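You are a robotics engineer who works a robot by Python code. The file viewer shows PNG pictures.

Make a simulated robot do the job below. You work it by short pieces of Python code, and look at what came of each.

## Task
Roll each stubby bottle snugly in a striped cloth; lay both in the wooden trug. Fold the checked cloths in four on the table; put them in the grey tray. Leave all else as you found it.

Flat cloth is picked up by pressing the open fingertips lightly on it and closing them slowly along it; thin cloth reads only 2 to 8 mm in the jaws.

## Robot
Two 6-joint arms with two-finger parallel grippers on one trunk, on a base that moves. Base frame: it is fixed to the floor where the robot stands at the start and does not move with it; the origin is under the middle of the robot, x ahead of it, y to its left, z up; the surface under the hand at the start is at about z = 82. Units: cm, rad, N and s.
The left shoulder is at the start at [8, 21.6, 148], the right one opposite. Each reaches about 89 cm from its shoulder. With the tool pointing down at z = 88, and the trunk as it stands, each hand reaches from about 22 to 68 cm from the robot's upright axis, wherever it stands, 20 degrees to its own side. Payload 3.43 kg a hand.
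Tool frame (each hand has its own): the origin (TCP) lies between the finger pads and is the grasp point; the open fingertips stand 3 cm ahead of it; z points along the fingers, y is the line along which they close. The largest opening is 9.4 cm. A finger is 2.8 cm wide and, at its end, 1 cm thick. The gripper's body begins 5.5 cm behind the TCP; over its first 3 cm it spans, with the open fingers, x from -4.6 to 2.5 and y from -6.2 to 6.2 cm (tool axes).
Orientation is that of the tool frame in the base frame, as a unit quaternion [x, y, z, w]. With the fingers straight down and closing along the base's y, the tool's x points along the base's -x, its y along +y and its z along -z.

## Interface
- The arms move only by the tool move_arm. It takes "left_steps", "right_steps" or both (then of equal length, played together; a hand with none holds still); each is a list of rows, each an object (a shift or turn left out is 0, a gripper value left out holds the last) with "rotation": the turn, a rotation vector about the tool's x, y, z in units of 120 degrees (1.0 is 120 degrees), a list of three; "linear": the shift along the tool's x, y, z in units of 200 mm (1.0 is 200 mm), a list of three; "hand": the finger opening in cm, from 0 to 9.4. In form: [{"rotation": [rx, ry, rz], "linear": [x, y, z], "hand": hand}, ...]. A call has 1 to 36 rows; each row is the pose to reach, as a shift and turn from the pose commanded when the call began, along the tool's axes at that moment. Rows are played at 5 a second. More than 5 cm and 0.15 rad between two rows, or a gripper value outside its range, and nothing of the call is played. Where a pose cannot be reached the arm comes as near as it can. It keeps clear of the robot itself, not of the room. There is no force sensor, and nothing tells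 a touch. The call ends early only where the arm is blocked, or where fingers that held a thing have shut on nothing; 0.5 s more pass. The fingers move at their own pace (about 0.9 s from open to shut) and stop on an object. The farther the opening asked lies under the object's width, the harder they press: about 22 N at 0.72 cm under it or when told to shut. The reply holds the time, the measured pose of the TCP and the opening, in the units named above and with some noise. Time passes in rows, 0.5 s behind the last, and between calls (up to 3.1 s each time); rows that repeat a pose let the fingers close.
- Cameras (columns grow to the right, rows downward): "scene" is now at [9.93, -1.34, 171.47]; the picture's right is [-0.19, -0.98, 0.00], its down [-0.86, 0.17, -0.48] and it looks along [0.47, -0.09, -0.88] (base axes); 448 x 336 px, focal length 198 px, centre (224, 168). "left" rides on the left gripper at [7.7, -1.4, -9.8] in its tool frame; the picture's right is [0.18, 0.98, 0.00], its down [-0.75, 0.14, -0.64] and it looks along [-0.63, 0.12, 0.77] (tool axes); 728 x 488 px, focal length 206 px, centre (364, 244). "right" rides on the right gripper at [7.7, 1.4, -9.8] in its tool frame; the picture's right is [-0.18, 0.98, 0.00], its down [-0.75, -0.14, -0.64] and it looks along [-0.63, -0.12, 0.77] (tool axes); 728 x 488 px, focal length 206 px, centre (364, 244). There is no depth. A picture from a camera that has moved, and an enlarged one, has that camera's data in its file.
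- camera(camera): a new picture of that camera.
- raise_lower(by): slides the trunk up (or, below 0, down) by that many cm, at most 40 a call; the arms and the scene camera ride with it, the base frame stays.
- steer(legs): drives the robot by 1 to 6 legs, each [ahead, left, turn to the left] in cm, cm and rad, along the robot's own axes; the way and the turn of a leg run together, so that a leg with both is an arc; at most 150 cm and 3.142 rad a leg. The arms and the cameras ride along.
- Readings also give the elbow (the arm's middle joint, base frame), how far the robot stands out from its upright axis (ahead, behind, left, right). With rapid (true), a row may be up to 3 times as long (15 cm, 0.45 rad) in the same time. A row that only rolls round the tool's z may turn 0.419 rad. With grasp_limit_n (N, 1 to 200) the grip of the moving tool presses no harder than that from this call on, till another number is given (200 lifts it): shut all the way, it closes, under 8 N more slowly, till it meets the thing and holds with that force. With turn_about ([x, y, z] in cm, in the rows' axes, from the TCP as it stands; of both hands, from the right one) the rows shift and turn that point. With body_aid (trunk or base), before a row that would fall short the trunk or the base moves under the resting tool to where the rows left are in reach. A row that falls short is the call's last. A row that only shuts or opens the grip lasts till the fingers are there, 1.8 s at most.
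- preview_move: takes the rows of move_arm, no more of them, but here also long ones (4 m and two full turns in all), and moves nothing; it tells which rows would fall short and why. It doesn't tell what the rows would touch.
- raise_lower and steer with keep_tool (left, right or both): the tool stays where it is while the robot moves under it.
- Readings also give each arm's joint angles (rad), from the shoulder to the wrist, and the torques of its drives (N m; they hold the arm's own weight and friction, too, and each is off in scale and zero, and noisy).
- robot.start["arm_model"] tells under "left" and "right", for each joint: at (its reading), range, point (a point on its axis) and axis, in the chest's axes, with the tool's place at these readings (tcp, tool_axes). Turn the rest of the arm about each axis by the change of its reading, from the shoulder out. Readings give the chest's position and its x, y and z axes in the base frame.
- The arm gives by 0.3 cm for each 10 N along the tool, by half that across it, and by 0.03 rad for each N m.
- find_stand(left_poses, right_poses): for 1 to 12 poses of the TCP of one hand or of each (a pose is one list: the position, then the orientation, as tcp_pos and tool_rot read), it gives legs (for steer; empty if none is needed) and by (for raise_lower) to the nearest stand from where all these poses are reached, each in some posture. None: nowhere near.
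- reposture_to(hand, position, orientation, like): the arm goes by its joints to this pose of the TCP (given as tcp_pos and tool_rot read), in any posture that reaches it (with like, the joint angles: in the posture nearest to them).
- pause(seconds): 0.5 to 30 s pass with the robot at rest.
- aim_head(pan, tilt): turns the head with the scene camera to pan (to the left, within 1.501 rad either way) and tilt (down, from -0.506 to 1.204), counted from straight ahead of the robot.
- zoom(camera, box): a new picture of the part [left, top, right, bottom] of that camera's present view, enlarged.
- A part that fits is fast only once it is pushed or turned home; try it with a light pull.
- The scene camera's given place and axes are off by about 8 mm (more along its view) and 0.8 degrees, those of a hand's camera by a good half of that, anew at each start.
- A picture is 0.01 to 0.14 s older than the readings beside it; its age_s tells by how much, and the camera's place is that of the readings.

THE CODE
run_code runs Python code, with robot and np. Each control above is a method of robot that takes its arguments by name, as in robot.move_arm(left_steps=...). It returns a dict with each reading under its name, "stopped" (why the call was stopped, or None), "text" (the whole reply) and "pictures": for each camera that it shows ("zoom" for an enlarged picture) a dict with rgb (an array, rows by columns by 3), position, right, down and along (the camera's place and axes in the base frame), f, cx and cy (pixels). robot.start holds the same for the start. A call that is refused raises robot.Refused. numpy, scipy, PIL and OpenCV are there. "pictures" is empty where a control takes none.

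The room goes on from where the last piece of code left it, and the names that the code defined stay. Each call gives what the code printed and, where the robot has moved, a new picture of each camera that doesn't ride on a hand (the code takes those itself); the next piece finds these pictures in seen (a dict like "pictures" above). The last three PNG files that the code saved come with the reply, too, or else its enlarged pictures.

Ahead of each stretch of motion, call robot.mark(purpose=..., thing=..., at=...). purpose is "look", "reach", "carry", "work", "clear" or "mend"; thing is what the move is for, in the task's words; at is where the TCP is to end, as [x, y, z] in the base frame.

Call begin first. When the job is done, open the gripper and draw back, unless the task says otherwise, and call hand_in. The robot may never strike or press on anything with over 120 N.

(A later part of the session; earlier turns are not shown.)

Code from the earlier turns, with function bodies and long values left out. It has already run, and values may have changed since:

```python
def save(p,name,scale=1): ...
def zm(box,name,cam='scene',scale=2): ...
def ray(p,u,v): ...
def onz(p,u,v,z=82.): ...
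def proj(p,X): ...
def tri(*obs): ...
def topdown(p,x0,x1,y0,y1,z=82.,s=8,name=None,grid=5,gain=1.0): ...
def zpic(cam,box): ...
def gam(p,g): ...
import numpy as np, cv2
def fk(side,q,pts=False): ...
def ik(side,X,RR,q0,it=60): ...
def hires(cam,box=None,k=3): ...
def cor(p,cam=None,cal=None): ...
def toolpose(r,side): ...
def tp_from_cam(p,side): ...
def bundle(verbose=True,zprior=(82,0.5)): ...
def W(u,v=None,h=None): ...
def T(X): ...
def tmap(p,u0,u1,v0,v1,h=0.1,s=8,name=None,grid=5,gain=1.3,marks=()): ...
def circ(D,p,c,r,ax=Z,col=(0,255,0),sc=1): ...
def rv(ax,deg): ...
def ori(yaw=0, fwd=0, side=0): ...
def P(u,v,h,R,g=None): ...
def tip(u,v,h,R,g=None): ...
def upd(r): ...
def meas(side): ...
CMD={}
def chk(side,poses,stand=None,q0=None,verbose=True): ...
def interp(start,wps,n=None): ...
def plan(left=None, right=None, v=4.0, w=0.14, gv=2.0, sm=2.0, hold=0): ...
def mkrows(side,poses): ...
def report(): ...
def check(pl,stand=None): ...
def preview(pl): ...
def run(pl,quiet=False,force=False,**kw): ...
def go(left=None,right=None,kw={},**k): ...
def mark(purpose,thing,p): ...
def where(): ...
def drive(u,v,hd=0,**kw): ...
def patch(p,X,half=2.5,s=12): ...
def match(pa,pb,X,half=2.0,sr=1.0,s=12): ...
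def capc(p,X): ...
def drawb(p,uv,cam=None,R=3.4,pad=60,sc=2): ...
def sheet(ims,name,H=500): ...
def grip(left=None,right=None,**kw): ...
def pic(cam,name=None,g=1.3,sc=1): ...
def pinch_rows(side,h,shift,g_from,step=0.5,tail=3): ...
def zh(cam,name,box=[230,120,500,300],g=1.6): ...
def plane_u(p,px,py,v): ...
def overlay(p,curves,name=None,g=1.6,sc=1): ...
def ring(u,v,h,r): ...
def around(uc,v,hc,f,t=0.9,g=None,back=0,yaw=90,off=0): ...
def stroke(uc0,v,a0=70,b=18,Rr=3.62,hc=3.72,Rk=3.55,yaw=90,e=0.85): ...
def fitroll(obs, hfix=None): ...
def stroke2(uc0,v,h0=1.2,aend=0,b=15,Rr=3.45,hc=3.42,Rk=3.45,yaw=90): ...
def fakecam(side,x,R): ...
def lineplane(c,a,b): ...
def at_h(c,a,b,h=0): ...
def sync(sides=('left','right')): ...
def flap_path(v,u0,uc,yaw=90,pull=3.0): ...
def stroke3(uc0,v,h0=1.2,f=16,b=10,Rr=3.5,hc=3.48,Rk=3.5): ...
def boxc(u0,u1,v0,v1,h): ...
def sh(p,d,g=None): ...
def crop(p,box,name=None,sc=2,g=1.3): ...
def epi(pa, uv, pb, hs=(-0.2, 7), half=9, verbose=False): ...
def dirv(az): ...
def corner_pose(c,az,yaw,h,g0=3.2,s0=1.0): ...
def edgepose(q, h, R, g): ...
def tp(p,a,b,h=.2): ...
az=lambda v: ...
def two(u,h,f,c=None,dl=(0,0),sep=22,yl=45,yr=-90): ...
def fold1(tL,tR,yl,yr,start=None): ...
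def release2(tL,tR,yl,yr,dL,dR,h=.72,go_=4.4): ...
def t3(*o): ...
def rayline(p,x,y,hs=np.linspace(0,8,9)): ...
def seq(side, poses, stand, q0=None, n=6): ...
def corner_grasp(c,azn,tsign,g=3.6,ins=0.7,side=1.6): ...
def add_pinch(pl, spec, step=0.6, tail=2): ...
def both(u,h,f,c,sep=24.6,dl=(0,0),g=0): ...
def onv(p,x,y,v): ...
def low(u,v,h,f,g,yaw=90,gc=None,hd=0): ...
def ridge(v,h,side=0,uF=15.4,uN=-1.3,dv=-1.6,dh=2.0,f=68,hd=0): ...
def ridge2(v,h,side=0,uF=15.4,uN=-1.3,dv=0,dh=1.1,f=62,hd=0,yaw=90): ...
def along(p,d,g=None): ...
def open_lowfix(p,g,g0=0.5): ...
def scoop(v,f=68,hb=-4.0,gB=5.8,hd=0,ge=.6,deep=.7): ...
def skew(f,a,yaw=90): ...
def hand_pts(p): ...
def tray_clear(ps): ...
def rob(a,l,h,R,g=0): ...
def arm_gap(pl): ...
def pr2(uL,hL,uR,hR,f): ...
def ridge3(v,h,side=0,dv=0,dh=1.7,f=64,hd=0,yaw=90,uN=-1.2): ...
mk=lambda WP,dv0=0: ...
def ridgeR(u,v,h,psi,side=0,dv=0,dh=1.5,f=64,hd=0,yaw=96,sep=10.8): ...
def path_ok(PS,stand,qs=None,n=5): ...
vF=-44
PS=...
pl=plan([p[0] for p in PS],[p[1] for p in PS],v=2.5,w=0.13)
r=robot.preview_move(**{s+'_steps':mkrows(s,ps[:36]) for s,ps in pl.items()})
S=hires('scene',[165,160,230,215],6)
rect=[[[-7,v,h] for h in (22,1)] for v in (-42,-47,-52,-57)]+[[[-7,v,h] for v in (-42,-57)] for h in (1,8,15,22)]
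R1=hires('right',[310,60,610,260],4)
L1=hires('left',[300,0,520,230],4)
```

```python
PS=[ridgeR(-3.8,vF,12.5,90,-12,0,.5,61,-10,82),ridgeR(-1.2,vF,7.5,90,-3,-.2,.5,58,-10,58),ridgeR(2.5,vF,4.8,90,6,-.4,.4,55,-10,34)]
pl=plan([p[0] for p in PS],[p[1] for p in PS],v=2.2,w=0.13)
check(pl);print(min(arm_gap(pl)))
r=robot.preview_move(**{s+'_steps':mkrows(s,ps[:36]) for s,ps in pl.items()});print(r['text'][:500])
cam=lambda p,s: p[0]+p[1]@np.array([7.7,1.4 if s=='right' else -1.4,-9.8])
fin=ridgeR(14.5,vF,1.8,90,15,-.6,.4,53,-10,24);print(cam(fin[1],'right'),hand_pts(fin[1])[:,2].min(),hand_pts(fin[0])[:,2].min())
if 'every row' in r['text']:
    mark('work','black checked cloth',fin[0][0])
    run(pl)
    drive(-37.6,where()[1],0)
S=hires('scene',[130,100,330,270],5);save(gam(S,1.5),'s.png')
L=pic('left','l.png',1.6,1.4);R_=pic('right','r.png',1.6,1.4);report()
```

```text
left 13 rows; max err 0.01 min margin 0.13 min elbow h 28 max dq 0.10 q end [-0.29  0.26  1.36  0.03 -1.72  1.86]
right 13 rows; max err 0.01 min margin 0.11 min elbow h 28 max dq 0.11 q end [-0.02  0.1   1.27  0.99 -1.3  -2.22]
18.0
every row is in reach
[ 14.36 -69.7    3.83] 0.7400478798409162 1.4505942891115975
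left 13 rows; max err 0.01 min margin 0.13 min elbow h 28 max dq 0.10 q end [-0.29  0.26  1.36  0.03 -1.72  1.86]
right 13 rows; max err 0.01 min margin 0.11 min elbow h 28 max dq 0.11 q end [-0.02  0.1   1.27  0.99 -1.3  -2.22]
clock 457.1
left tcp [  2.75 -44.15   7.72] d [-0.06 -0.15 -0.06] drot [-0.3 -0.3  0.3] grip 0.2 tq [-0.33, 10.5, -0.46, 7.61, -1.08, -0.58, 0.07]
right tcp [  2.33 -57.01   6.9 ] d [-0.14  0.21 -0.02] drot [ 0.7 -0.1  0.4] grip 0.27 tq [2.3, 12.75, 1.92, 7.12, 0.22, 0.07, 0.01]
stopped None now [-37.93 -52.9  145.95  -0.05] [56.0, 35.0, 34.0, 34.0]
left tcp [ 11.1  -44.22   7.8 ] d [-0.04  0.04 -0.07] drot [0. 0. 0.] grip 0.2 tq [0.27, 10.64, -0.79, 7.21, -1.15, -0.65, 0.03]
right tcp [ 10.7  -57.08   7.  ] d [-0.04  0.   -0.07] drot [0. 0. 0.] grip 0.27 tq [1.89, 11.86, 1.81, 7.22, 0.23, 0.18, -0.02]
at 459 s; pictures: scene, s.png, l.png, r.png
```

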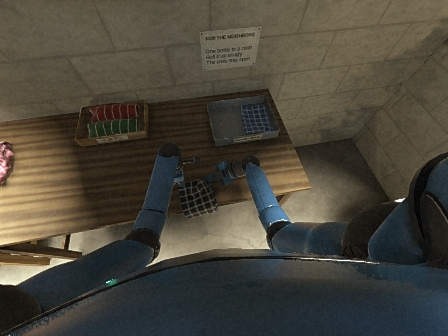

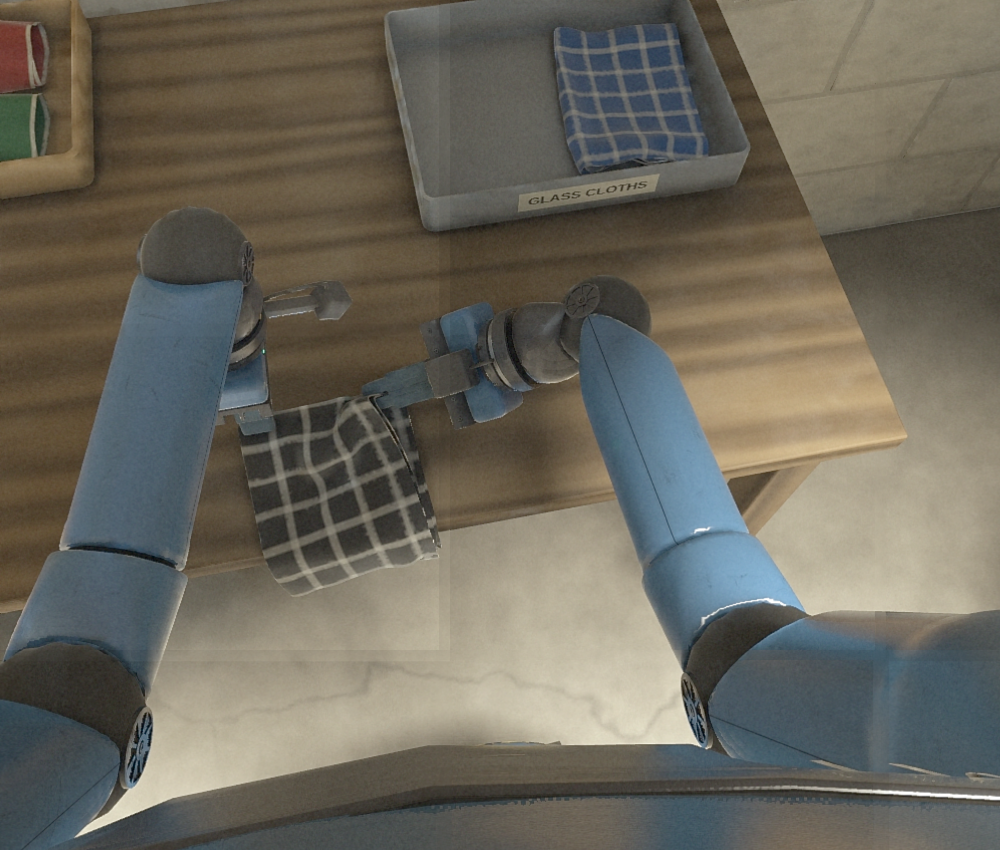

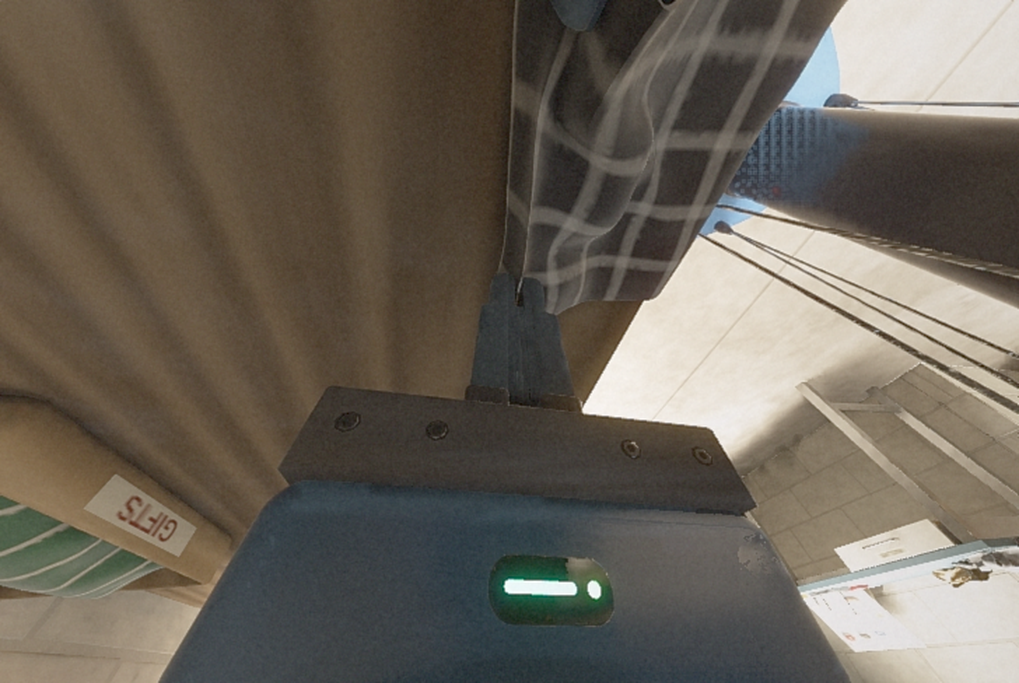

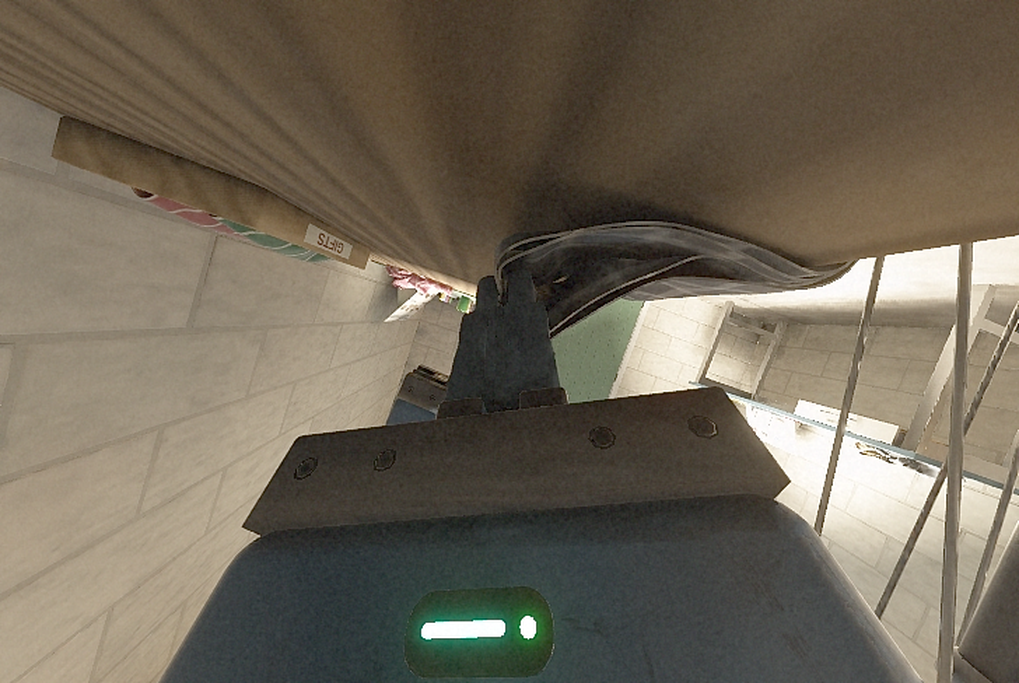

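```python
S=hires('scene',[168,165,240,225],6);tmap(S,-10,20,-66,-38,0.5,30,'s.png',5,1.7)
R1=hires('right',[330,130,650,270],4);save(gam(R1,2.0),'r.png')
```

```text
at 459 s; pictures: s.png, r.png
```

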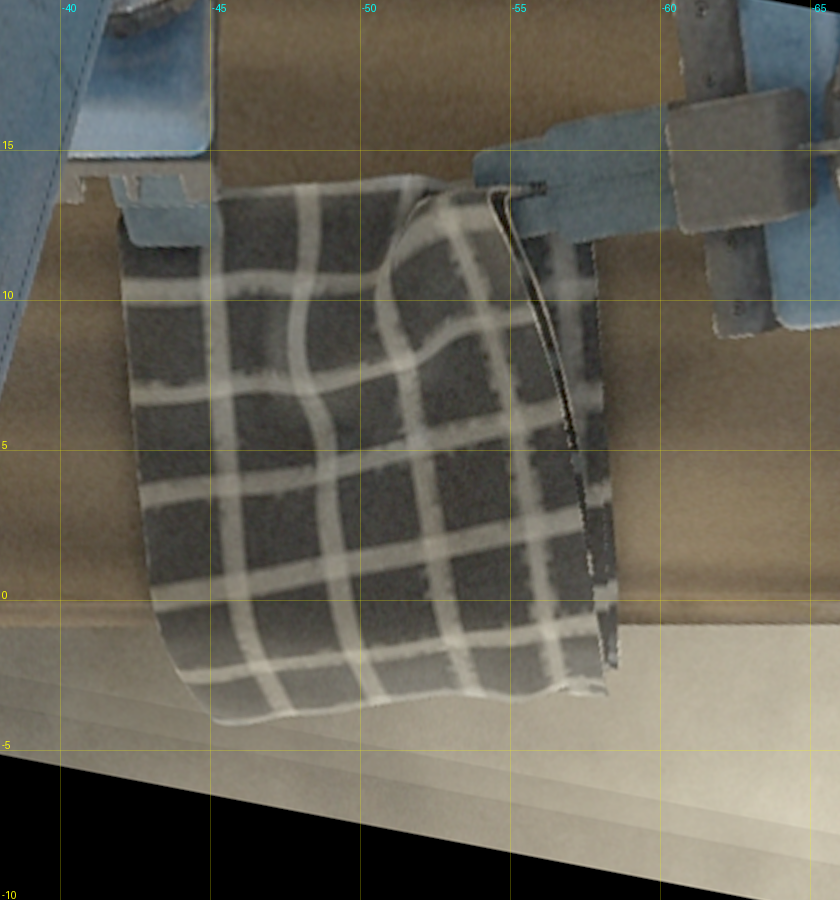

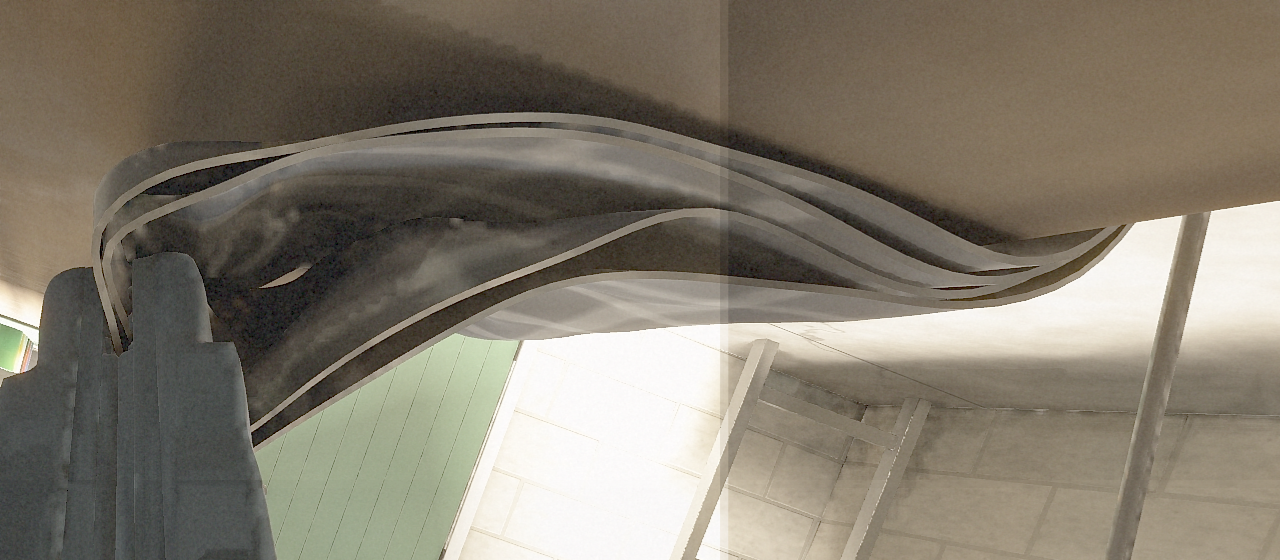

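```python
PS=[ridgeR(13.4,-45.3,3.2,85,11,0,.4,54,-8,28),ridgeR(15.4,-46.2,1.7,81,15,0,.45,53,-6,23)]
pl=plan([p[0] for p in PS],[p[1] for p in PS],v=1.3,w=0.1)
print(cam(PS[-1][1],'right'),hand_pts(PS[-1][1])[:,2].min(),hand_pts(PS[-1][0])[:,2].min())
run(pl)
S=hires('scene',[168,155,240,220],6);tmap(S,-10,22,-66,-38,0.5,28,'s.png',5,1.7)
R1=hires('right',[330,130,650,270],4);save(gam(R1,2.0),'r.png')
L=pic('left','l.png',1.8,1.4)
```

```text
[ 11.54 -71.62   3.76] 0.6995231235820825 1.350594289111597
left 7 rows; max err 0.01 min margin 0.29 min elbow h 30 max dq 0.16 q end [-0.3   0.63  0.64  0.04 -1.53  1.71]
right 7 rows; max err 0.01 min margin 0.71 min elbow h 29 max dq 0.04 q end [ 0.01  0.16  1.11  0.98 -1.2  -2.07]
clock 461.1
left tcp [ 16.18 -46.43   4.49] d [ 0.01 -0.11 -0.11] drot [-0.5  0.   0.2] grip 0.2 tq [-0.1, 15.67, -0.49, 6.24, -1.19, -0.54, 0.07]
right tcp [ 13.29 -59.02   3.95] d [ 0.19  0.16 -0.01] drot [ 0.6 -0.2  0.4] grip 0.27 tq [2.53, 11.51, 1.94, 5.5, -0.34, 0.18, 0.0]
at 462 s; pictures: scene, s.png, r.png, l.png
```

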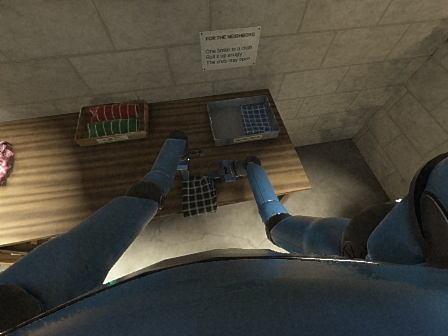

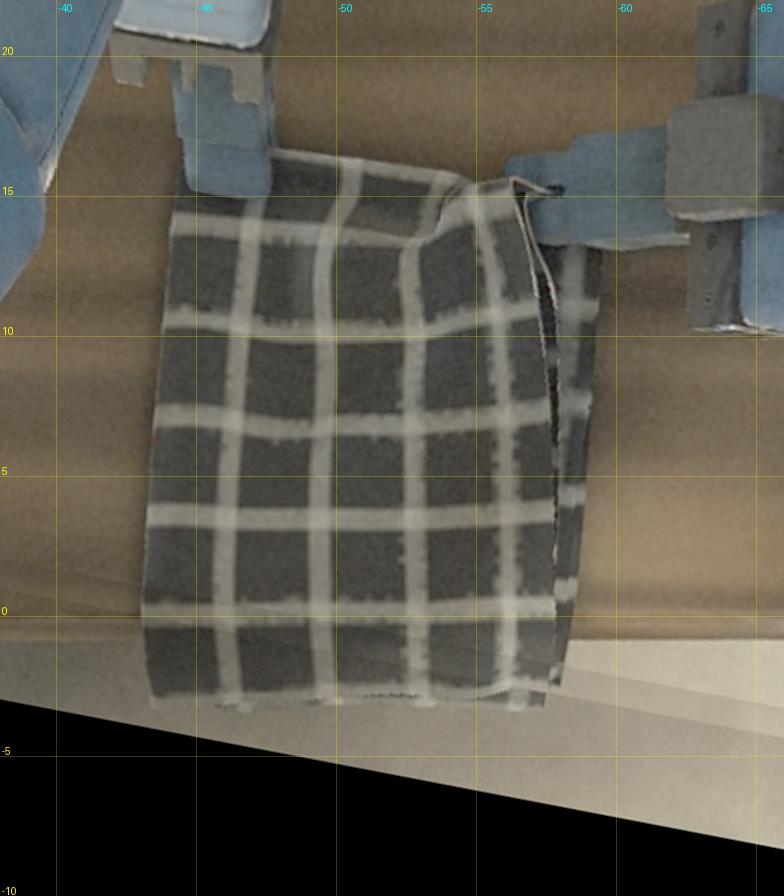

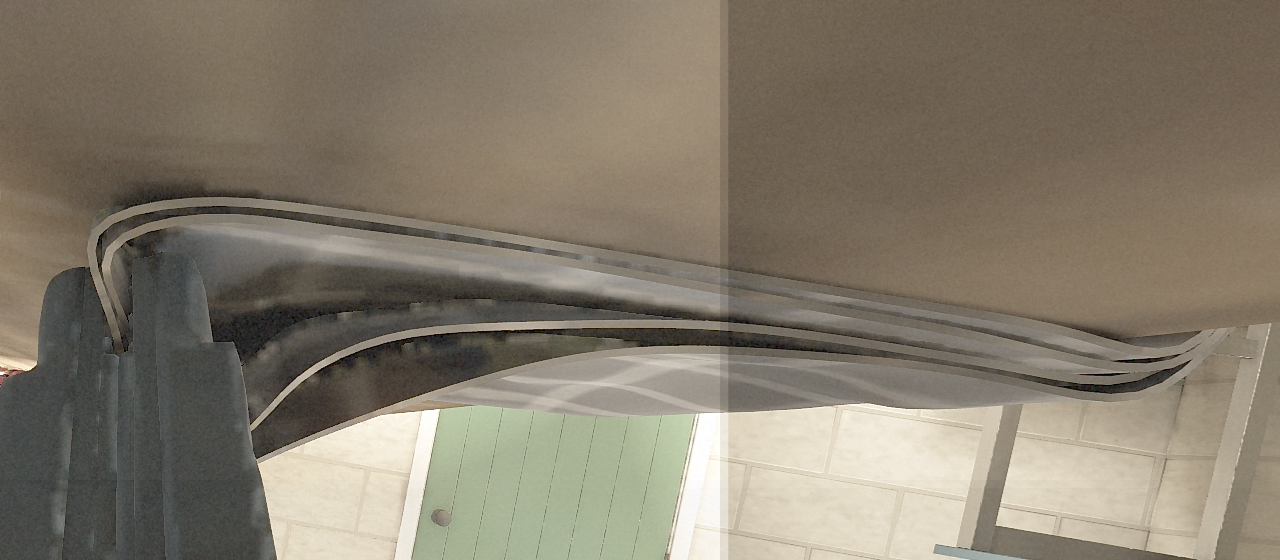

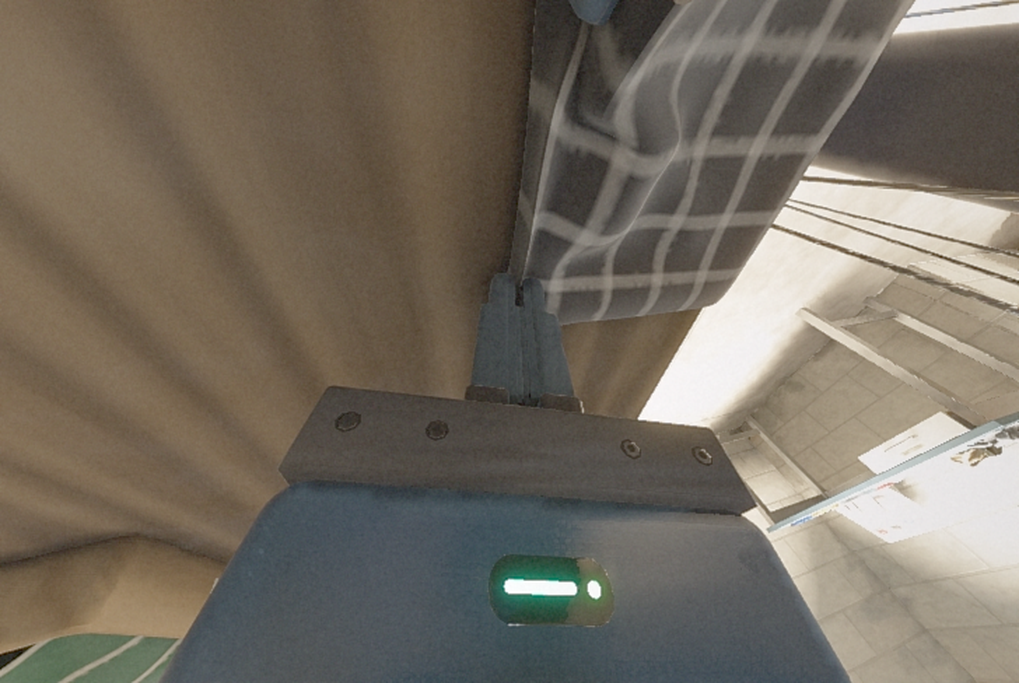

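```python
N0=CMD['right'];F0=CMD['left']
d=-rv([0,0,1],78)@np.array([1,0,0.])
n1=sh(N0,[0,0,.25],1.9);n2=sh(n1,d*4.2+[0,0,.7]);n3=sh(n2,d*2+[0,0,4])
y=F0[1][:,1]*np.sign(F0[1][0,1]) # closing axis, pointing away from me
f1=(F0[0]+y*0.9+[0,0,.3],F0[1],2.4);f2=sh(f1,[.5,0,3]);f3=sh(f2,[0,2,6])
mark('clear','black checked cloth',n3[0])
pl=plan([None,None,f1,f3],[n1,n2,n3,sh(n3,[-3,-1,4])],v=[1,1.8,2.5,3],gv=.8,sm=1.2)
run(pl)
S=hires('scene',[168,155,240,220],6);tmap(S,-10,22,-66,-38,0.5,28,'s.png',5,1.7)
R_=pic('right','r.png',1.8,1.4)
L=pic('left','l.png',1.8,1.4)
```

```text
left 13 rows; max err 0.01 min margin 0.12 min elbow h 35 max dq 0.16 q end [-0.26  0.56  1.07  0.03 -1.88  1.68]
right 13 rows; max err 0.01 min margin 0.45 min elbow h 28 max dq 0.07 q end [ 0.22 -0.01  1.61  0.92 -1.55 -1.92]
clock 465.3
left tcp [ 17.67 -44.42  13.5 ] d [ 0.14  0.04 -0.16] drot [0.1 0.2 0.1] grip 2.28 tq [-1.79, 16.23, -0.79, 6.86, 0.05, -0.43, 0.1]
right tcp [  8.92 -66.29  12.76] d [ 0.12 -0.04 -0.15] drot [-0.2  0.1  0.3] grip 1.97 tq [0.33, 8.92, 1.94, 7.34, 1.29, -0.14, -0.12]
at 465 s; pictures: scene, s.png, r.png, l.png
```

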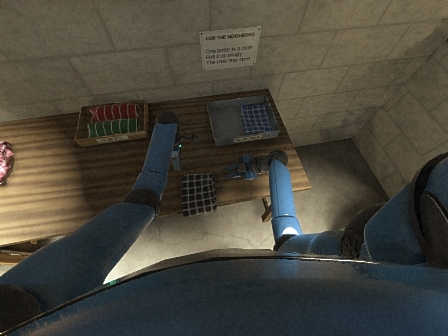

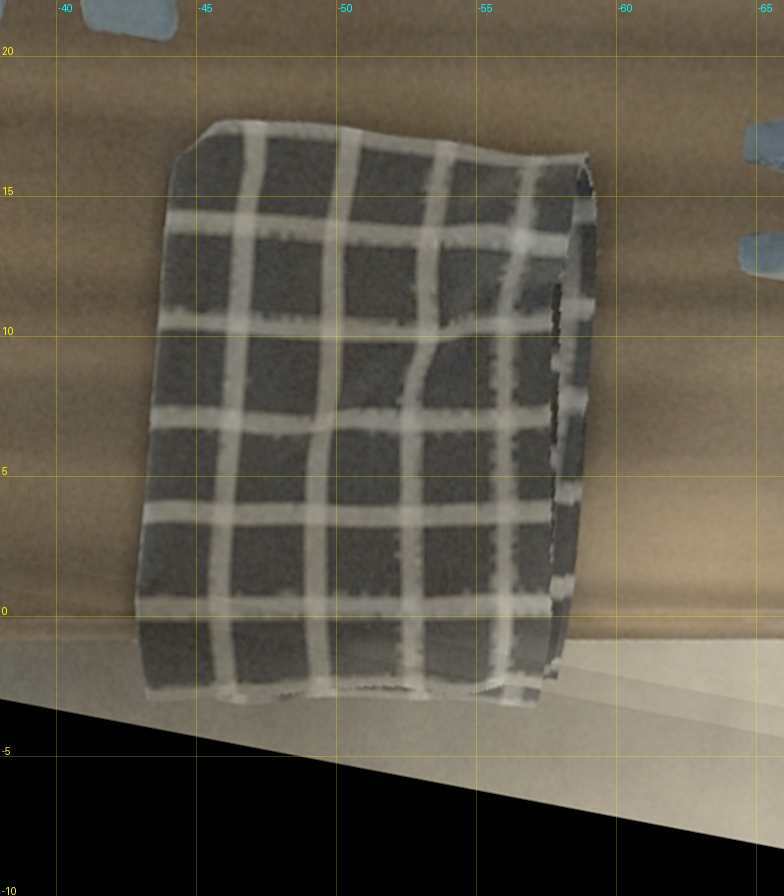

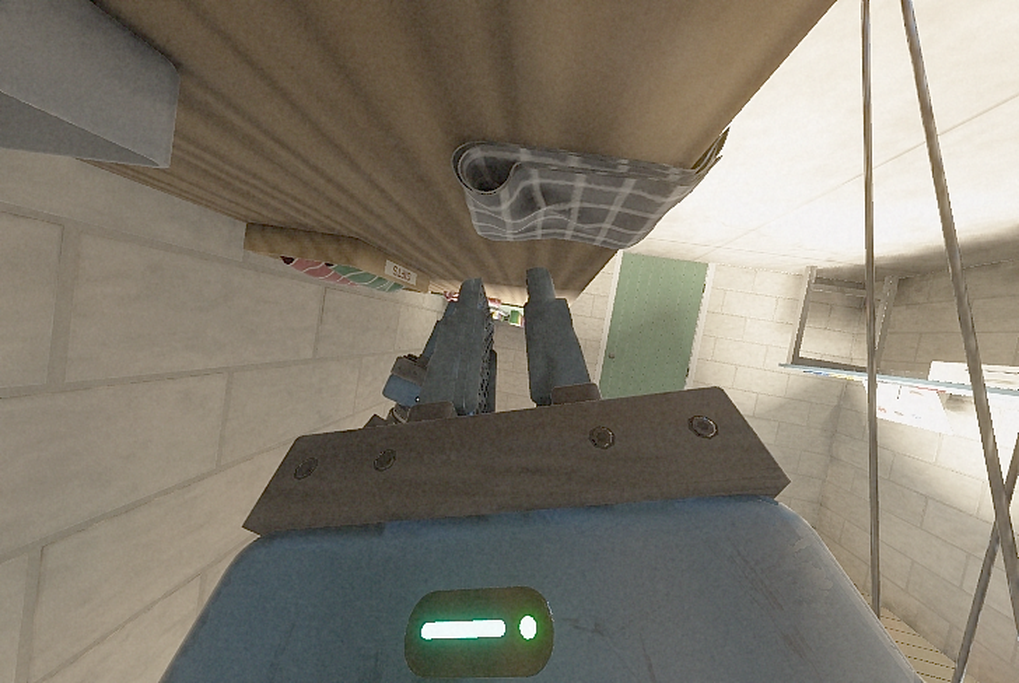

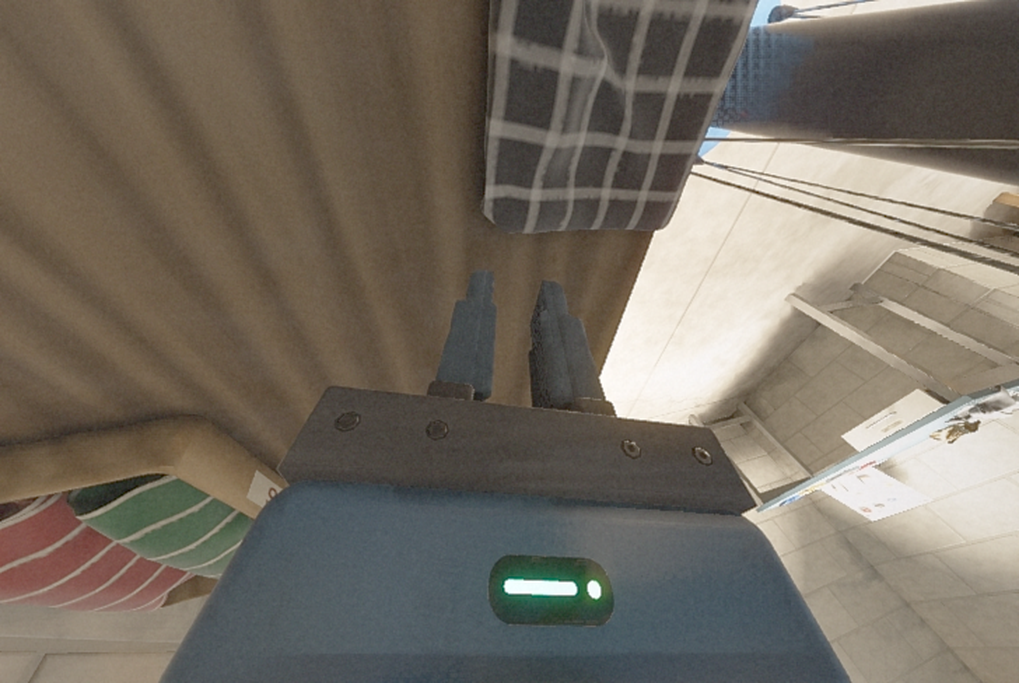

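```python
S=hires('scene',[200,85,285,150],6);tmap(S,26,64,-102,-58,0.8,22,'s.png',5,1.5)
def transfer(vc,hd=0):
    return [low(-3.6,vc,-4.6,58,7.7,hd=hd),low(-.35,vc,-4.6,58,7.7,hd=hd),low(-.5,vc,-2.6,58,6.2,hd=hd),low(-.55,vc,-.9,58,4.6,hd=hd),low(-.5,vc,.3,58,3.2,hd=hd),low(-.5,vc,.4,58,.7,gc=0,hd=hd)]
def traylay(vc,dh=0):
    return [tip(u,vc,h+dh,ori(90,f),0) for u,h,f in((53,25.5,50),(54,19.5,50),(52,15.5,48),(48.5,11.8,45),(44,7.6,42),(41,5.2,39),(39.1,2.4,37))]
for H in (146,141):
    print(H);q=seq('right',[CMD['right'],tip(-7,-54,6,rv([0,0,1],25)@ori(70,56))]+transfer(-50.4)+[tip(6,-54,24,ori(90,50))],(-47,-48,H,0),n=4)
    seq('right',traylay(-71.8),(-29,-52,H,0),q,n=2)
print(tray_clear(traylay(-71.8)))
```

```text
146
   r [  8.8 -66.2  12.9] [ 0.28  0.29  1.23  0.92 -1.55 -2.02] err 0.00 mg 0.45 dq 0.38 elb [-26. -73.  31.]
   r [ -9.3 -55.1   7.7] [-0.47 -0.49  1.81 -0.09 -0.35 -1.12] err 0.00 mg 0.64 dq 0.79 elb [-51. -76.  31.]
   r [ -4.1 -50.4   0.3] [-0.83 -0.14  1.27 -1.21 -0.73  0.05] err 0.01 mg 0.73 dq 0.54 elb [-40. -70.  28.]
   r [ -0.9 -50.4   0.3] [-0.74 -0.07  1.21 -1.21 -0.66  0.01] err 0.00 mg 1.03 dq 0.02 elb [-38. -69.  28.]
   r [ -1.4 -50.4   1.6] [-0.76 -0.11  1.29 -1.15 -0.69 -0.06] err 0.00 mg 1.05 dq 0.02 elb [-39. -70.  28.]
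   r [ -1.9 -50.4   2.6] [-0.77 -0.13  1.35 -1.12 -0.72 -0.1 ] err 0.00 mg 1.02 dq 0.02 elb [-40. -70.  28.]
   r [ -2.2 -50.4   3.2] [-0.78 -0.14  1.38 -1.1  -0.73 -0.12] err 0.00 mg 1.01 dq 0.01 elb [-40. -71.  28.]
   r [ -2.9 -50.4   2.3] [-0.8  -0.14  1.35 -1.13 -0.73 -0.07] err 0.00 mg 1.01 dq 0.01 elb [-40. -71.  28.]
   r [  3.7 -54.   25.9] [-0.52 -0.07  2.11 -0.41 -1.27 -1.09] err 0.00 mg 0.45 dq 0.35 elb [-38. -69.  28.]
   r [ 50.7 -71.8  27.4] [-0.03  0.63  1.17 -0.03 -0.92 -1.53] err 0.00 mg 1.08 dq 0.94 elb [  3. -73.  37.]
   r [ 51.7 -71.8  21.4] [-0.03  0.66  0.91 -0.04 -0.71 -1.52] err 0.00 mg 0.88 dq 0.14 elb [  4. -73.  38.]
   r [ 49.8 -71.8  17.5] [-0.03  0.62  0.88 -0.04 -0.67 -1.52] err 0.00 mg 0.85 dq 0.02 elb [  3. -73.  37.]
   r [ 46.4 -71.8  13.9] [-0.03  0.53  0.94 -0.04 -0.69 -1.52] err 0.00 mg 0.88 dq 0.05 elb [  1. -73.  35.]
   r [ 42.  -71.8   9.8] [-0.04  0.43  1.02 -0.04 -0.71 -1.52] err 0.00 mg 0.95 dq 0.06 elb [ -3. -73.  33.]
   r [ 39.1 -71.8   7.5] [-0.04  0.37  1.06 -0.03 -0.74 -1.52] err 0.00 mg 1.00 dq 0.03 elb [ -5. -73.  32.]
   r [ 37.3 -71.8   4.8] [-0.04  0.35  1.01 -0.04 -0.71 -1.51] err 0.00 mg 0.98 dq 0.02 elb [ -5. -73.  31.]
141
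   r [  8.8 -66.2  12.9] [ 0.28  0.27  1.41  0.93 -1.65 -1.89] err 0.00 mg 0.36 dq 0.28 elb [-26. -73.  25.]
   r [ -9.3 -55.1   7.7] [-0.47 -0.53  1.99 -0.06 -0.49 -1.15] err 0.00 mg 0.53 dq 0.64 elb [-52. -76.  26.]
   r [ -4.1 -50.4   0.3] [-0.83 -0.2   1.51 -1.05 -0.81 -0.17] err 0.01 mg 0.67 dq 0.40 elb [-42. -72.  23.]
   r [ -0.9 -50.4   0.3] [-0.74 -0.14  1.45 -1.02 -0.74 -0.24] err 0.00 mg 0.96 dq 0.02 elb [-40. -71.  23.]
   r [ -1.4 -50.4   1.6] [-0.76 -0.17  1.52 -0.99 -0.77 -0.28] err 0.00 mg 0.99 dq 0.02 elb [-41. -71.  23.]
   r [ -1.9 -50.4   2.6] [-0.77 -0.18  1.57 -0.97 -0.8  -0.31] err 0.00 mg 0.97 dq 0.01 elb [-41. -72.  23.]
   r [ -2.2 -50.4   3.2] [-0.78 -0.2   1.6  -0.95 -0.82 -0.32] err 0.00 mg 0.96 dq 0.01 elb [-41. -72.  23.]
   r [ -2.9 -50.4   2.3] [-0.8  -0.2   1.57 -0.98 -0.81 -0.27] err 0.00 mg 0.95 dq 0.01 elb [-42. -72.  23.]
   r [  3.7 -54.   25.9] [-0.52 -0.    2.22 -0.4  -1.42 -1.15] err 0.00 mg 0.35 dq 0.30 elb [-36. -68.  23.]
   r [ 50.7 -71.8  27.4] [-0.03  0.66  1.28 -0.03 -1.06 -1.54] err 0.01 mg 0.95 dq 0.94 elb [  4. -73.  33.]
   r [ 51.7 -71.8  21.4] [-0.03  0.66  1.08 -0.03 -0.87 -1.53] err 0.00 mg 1.04 dq 0.11 elb [  4. -73.  33.]
   r [ 49.8 -71.8  17.5] [-0.03  0.6   1.07 -0.03 -0.84 -1.53] err 0.00 mg 1.04 dq 0.03 elb [  3. -73.  32.]
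   r [ 46.4 -71.8  13.9] [-0.03  0.51  1.14 -0.03 -0.87 -1.53] err 0.00 mg 1.07 dq 0.05 elb [ -0. -73.  30.]
   r [ 42.  -71.8   9.8] [-0.04  0.4   1.22 -0.03 -0.88 -1.52] err 0.00 mg 1.12 dq 0.06 elb [ -4. -73.  27.]
   r [ 39.1 -71.8   7.5] [-0.04  0.34  1.26 -0.03 -0.92 -1.52] err 0.00 mg 1.09 dq 0.03 elb [ -6. -73.  26.]
   r [ 37.3 -71.8   4.8] [-0.04  0.3   1.24 -0.03 -0.89 -1.52] err 0.00 mg 1.10 dq 0.02 elb [ -7. -73.  26.]
1.09
at 465 s; pictures: s.png
```

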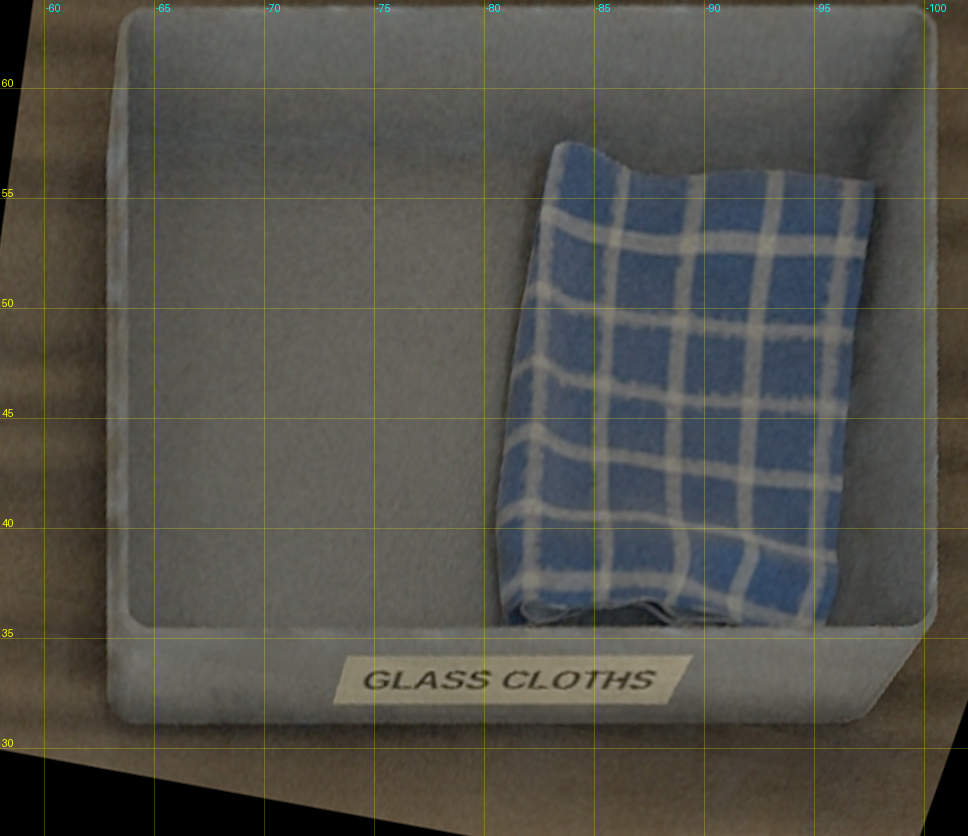

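```python
TR=transfer(-50.5,-2)
mark('reach','black checked cloth',TR[0][0])
drive(-48,-47,0)
pre=low(-5.0,-50.5,-4.4,58,7.7,hd=-2)
pl=plan([tip(6,-33,15,ori(20,5),2.4),tip(2,-31,14,ori(-50,10),3.6),tip(0,-32,13,ori(-90,10),3.6)],[tip(-6,-58,9,rv([0,0,1],40)@ori(50,55),4),tip(-8,-52,3,rv([0,0,1],10)@ori(82,57),7),pre],v=3.5,w=.145)
check(pl);print(min(arm_gap(pl)))
r=robot.preview_move(**{s+'_steps':mkrows(s,ps[:36]) for s,ps in pl.items()});print(r['text'][:500])
if 'every row' in r['text']: run(pl)
R_=pic('right','r.png',1.8,1.4)
L=pic('left','l.png',1.8,1.4)
```

```text
stopped None now [-48.27 -46.93 145.95   0.1 ] [66.0, 40.0, 38.0, 35.0]
left 23 rows; max err 0.01 min margin 0.11 min elbow h 28 max dq 0.15 q end [-0.18  0.06  1.87 -0.03 -1.76 -1.4 ]
right 23 rows; max err 0.01 min margin 0.47 min elbow h 28 max dq 0.39 q end [-0.82 -0.15  1.3  -1.2  -0.76  0.05]
27.0
every row is in reach
left 23 rows; max err 0.01 min margin 0.11 min elbow h 28 max dq 0.15 q end [-0.18  0.06  1.87 -0.03 -1.76 -1.4 ]
right 23 rows; max err 0.01 min margin 0.47 min elbow h 28 max dq 0.39 q end [-0.82 -0.15  1.3  -1.2  -0.76  0.05]
clock 472.0
left tcp [ -0.38 -32.08  15.81] d [ 0.14 -0.08 -0.14] drot [-0.1  0.3 -0.2] grip 3.57 tq [-2.11, 9.18, -0.35, 7.14, 0.03, -0.06, 0.02]
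right tcp [ -5.38 -50.51   0.34] d [ 0.13 -0.02 -0.11] drot [ 0.   0.4 -0.1] grip 7.58 tq [0.29, 4.9, 2.0, 6.94, -0.85, -0.13, -0.12]
at 472 s; pictures: scene, r.png, l.png
```

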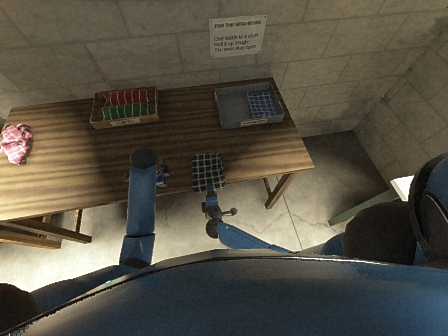

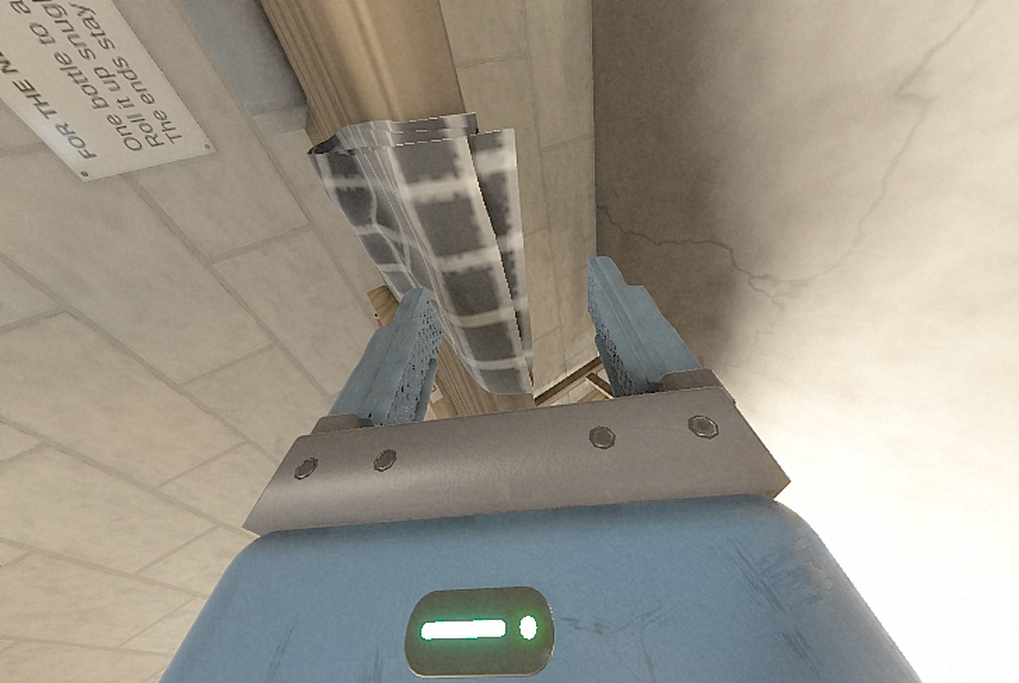

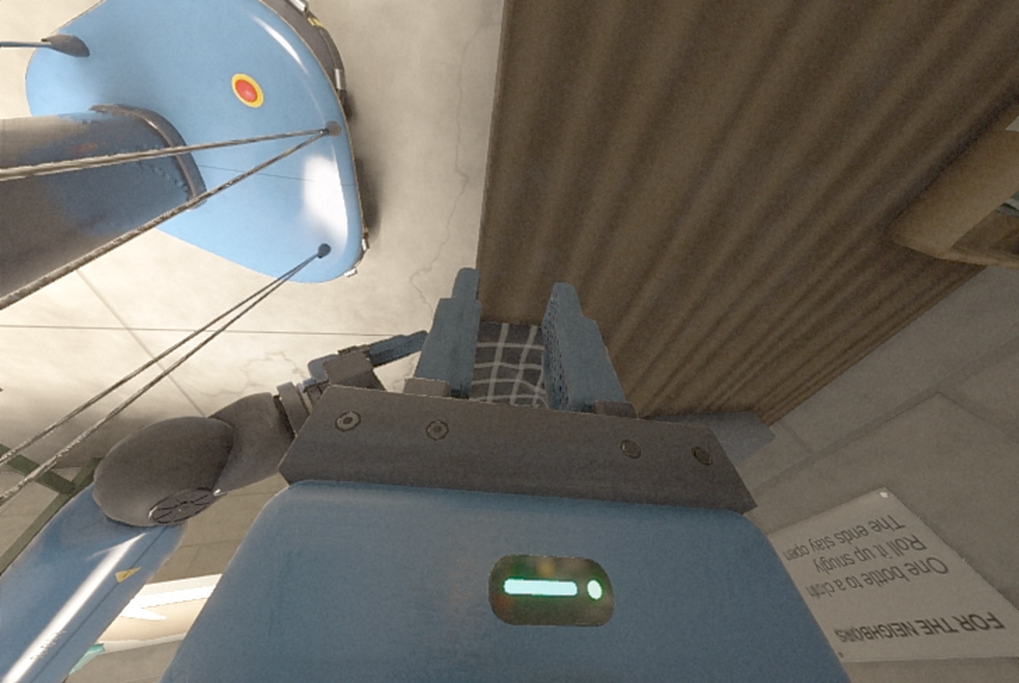

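```python
R1=hires('right',[200,60,460,300],4)
g=[[[u,-50.5,h] for u in (-4,1)] for h in (-4,-3,-2,-1,0,1)]+[[[u,-50.5,h] for h in (-4,1)] for u in (-4,-3,-2,-1,0,1)]
overlay(R1,g,'r.png',1.5)
S=hires('scene',[180,145,240,205],6);tmap(S,-8,20,-62,-38,-1.2,28,'s.png',5,1.7)
```

```text
at 472 s; pictures: r.png, s.png
```

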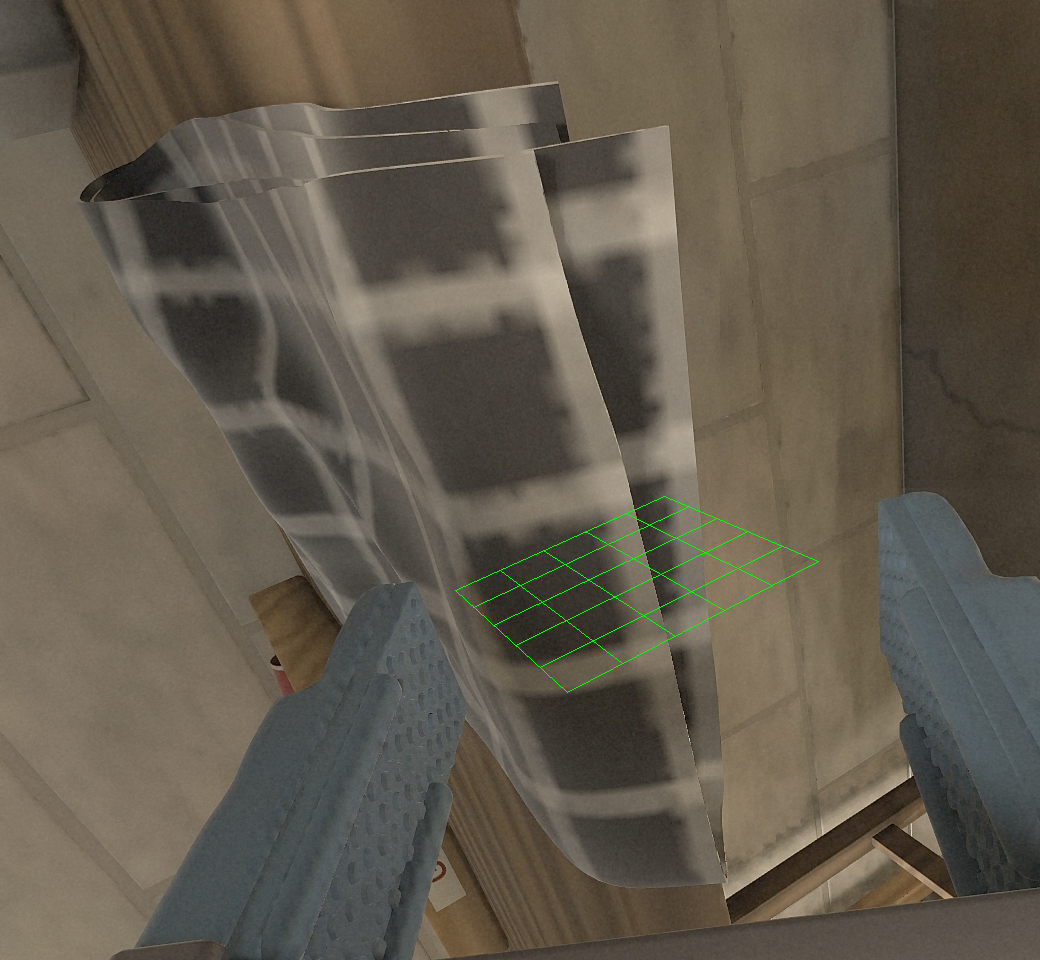

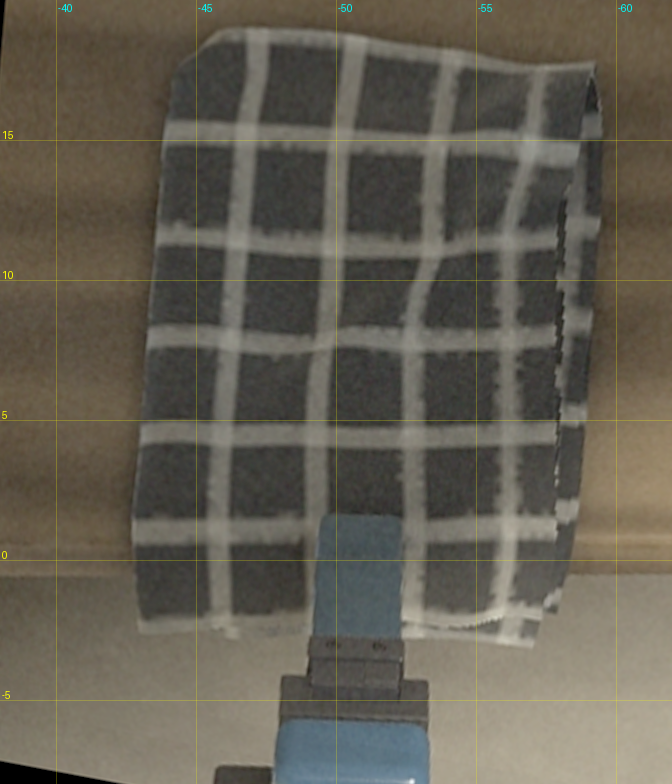

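```python
TR=[low(-.35,-50.5,-4.3,58,7.5,hd=-2),low(-.45,-50.5,-2.6,58,6.2,hd=-2),low(-.52,-50.5,-.9,58,4.6,hd=-2),low(-.45,-50.5,.25,58,3.2,hd=-2),low(-.4,-50.5,.35,58,.7,gc=0,hd=-2)]
mark('reach','black checked cloth',TR[-1][0])
go(None,TR,v=[2.2,1.2,1.2,1.0,1.0],gv=.9,sm=1.0,hold=2,kw=dict(grasp_limit_n=20))
R1=hires('right',[240,60,460,300],4);save(gam(R1,1.5),'r.png')
S=hires('scene',[180,145,240,205],6);tmap(S,-8,20,-62,-38,0.6,28,'s.png',5,1.7)
```

```text
right 14 rows; max err 0.01 min margin 1.02 min elbow h 28 max dq 0.05 q end [-0.75 -0.13  1.34 -1.13 -0.73 -0.07]
clock 474.9
left tcp [ -0.39 -32.04  15.83] d [ 0.13 -0.04 -0.12] drot [-0.1  0.3  0.1] grip 3.57 tq [-2.02, 8.31, -0.92, 6.96, -0.02, 0.11, 0.04]
right tcp [ -2.65 -50.46   2.16] d [ 0.11 -0.04 -0.08] drot [-0.1  0.2  0.1] grip 0.85 tq [-0.24, 5.22, 1.88, 6.54, -0.75, -0.13, 0.0]
at 475 s; pictures: scene, r.png, s.png
```

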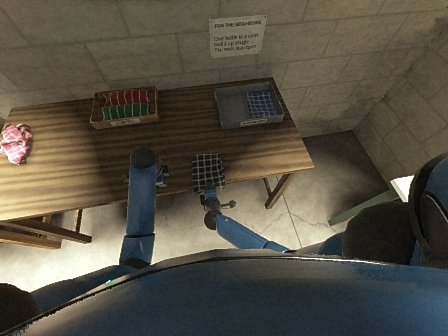

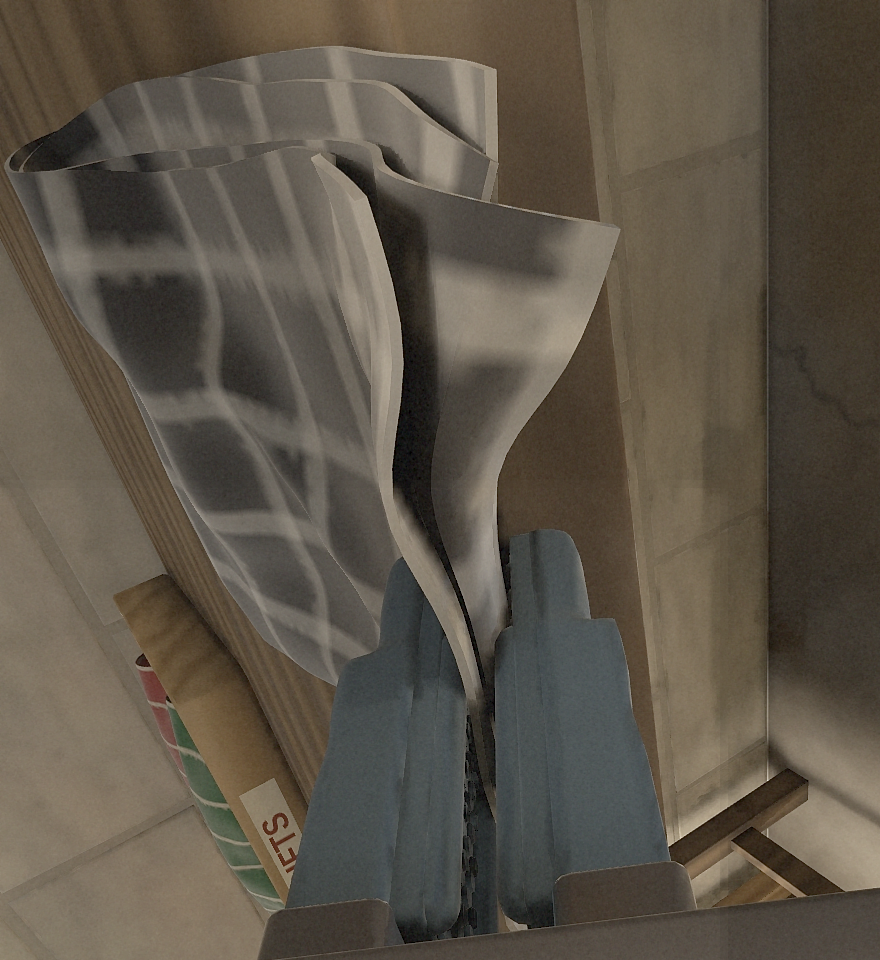

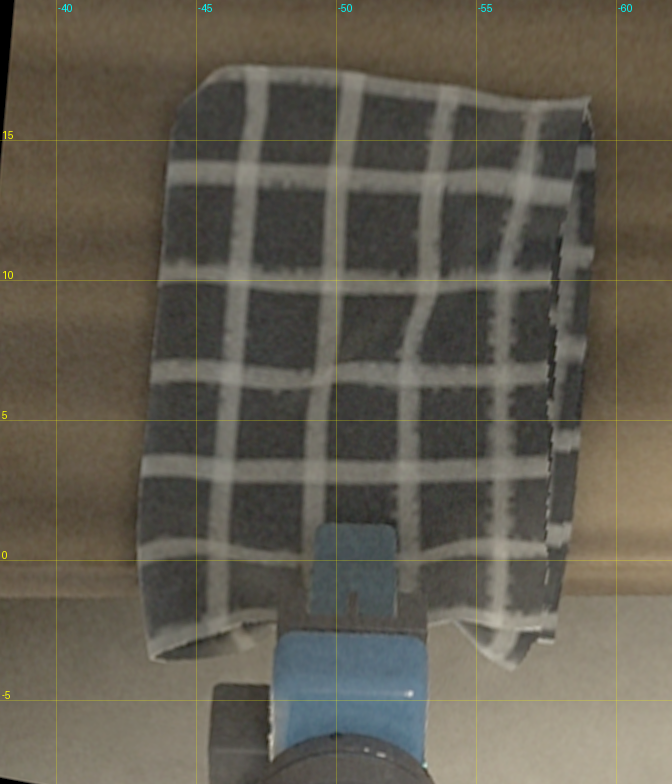

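```python
mark('carry','black checked cloth',(39.1,-71.9,2.4))
go(None,[tip(0.6,-50.5,4,ori(90,56)),tip(3.5,-50.8,11,ori(90,53))],v=2.0)
R1=hires('right',[240,40,560,300],3);save(gam(R1,1.6),'r.png')
L=pic('left','l.png',1.8,1.4)
```

```text
right 8 rows; max err 0.01 min margin 0.83 min elbow h 28 max dq 0.13 q end [-0.62 -0.14  1.74 -0.64 -0.89 -0.72]
clock 477.1
left tcp [ -0.39 -32.05  15.83] d [ 0.13 -0.05 -0.12] drot [-0.1  0.3  0.1] grip 3.57 tq [-2.1, 8.67, -0.3, 7.32, -0.04, 0.03, -0.02]
right tcp [  1.18 -50.89  12.69] d [ 0.07 -0.09 -0.12] drot [0.2 0.1 0.1] grip 0.82 tq [-0.22, 7.66, 1.92, 8.13, -0.86, 0.27, -0.03]
at 477 s; pictures: scene, r.png, l.png
```

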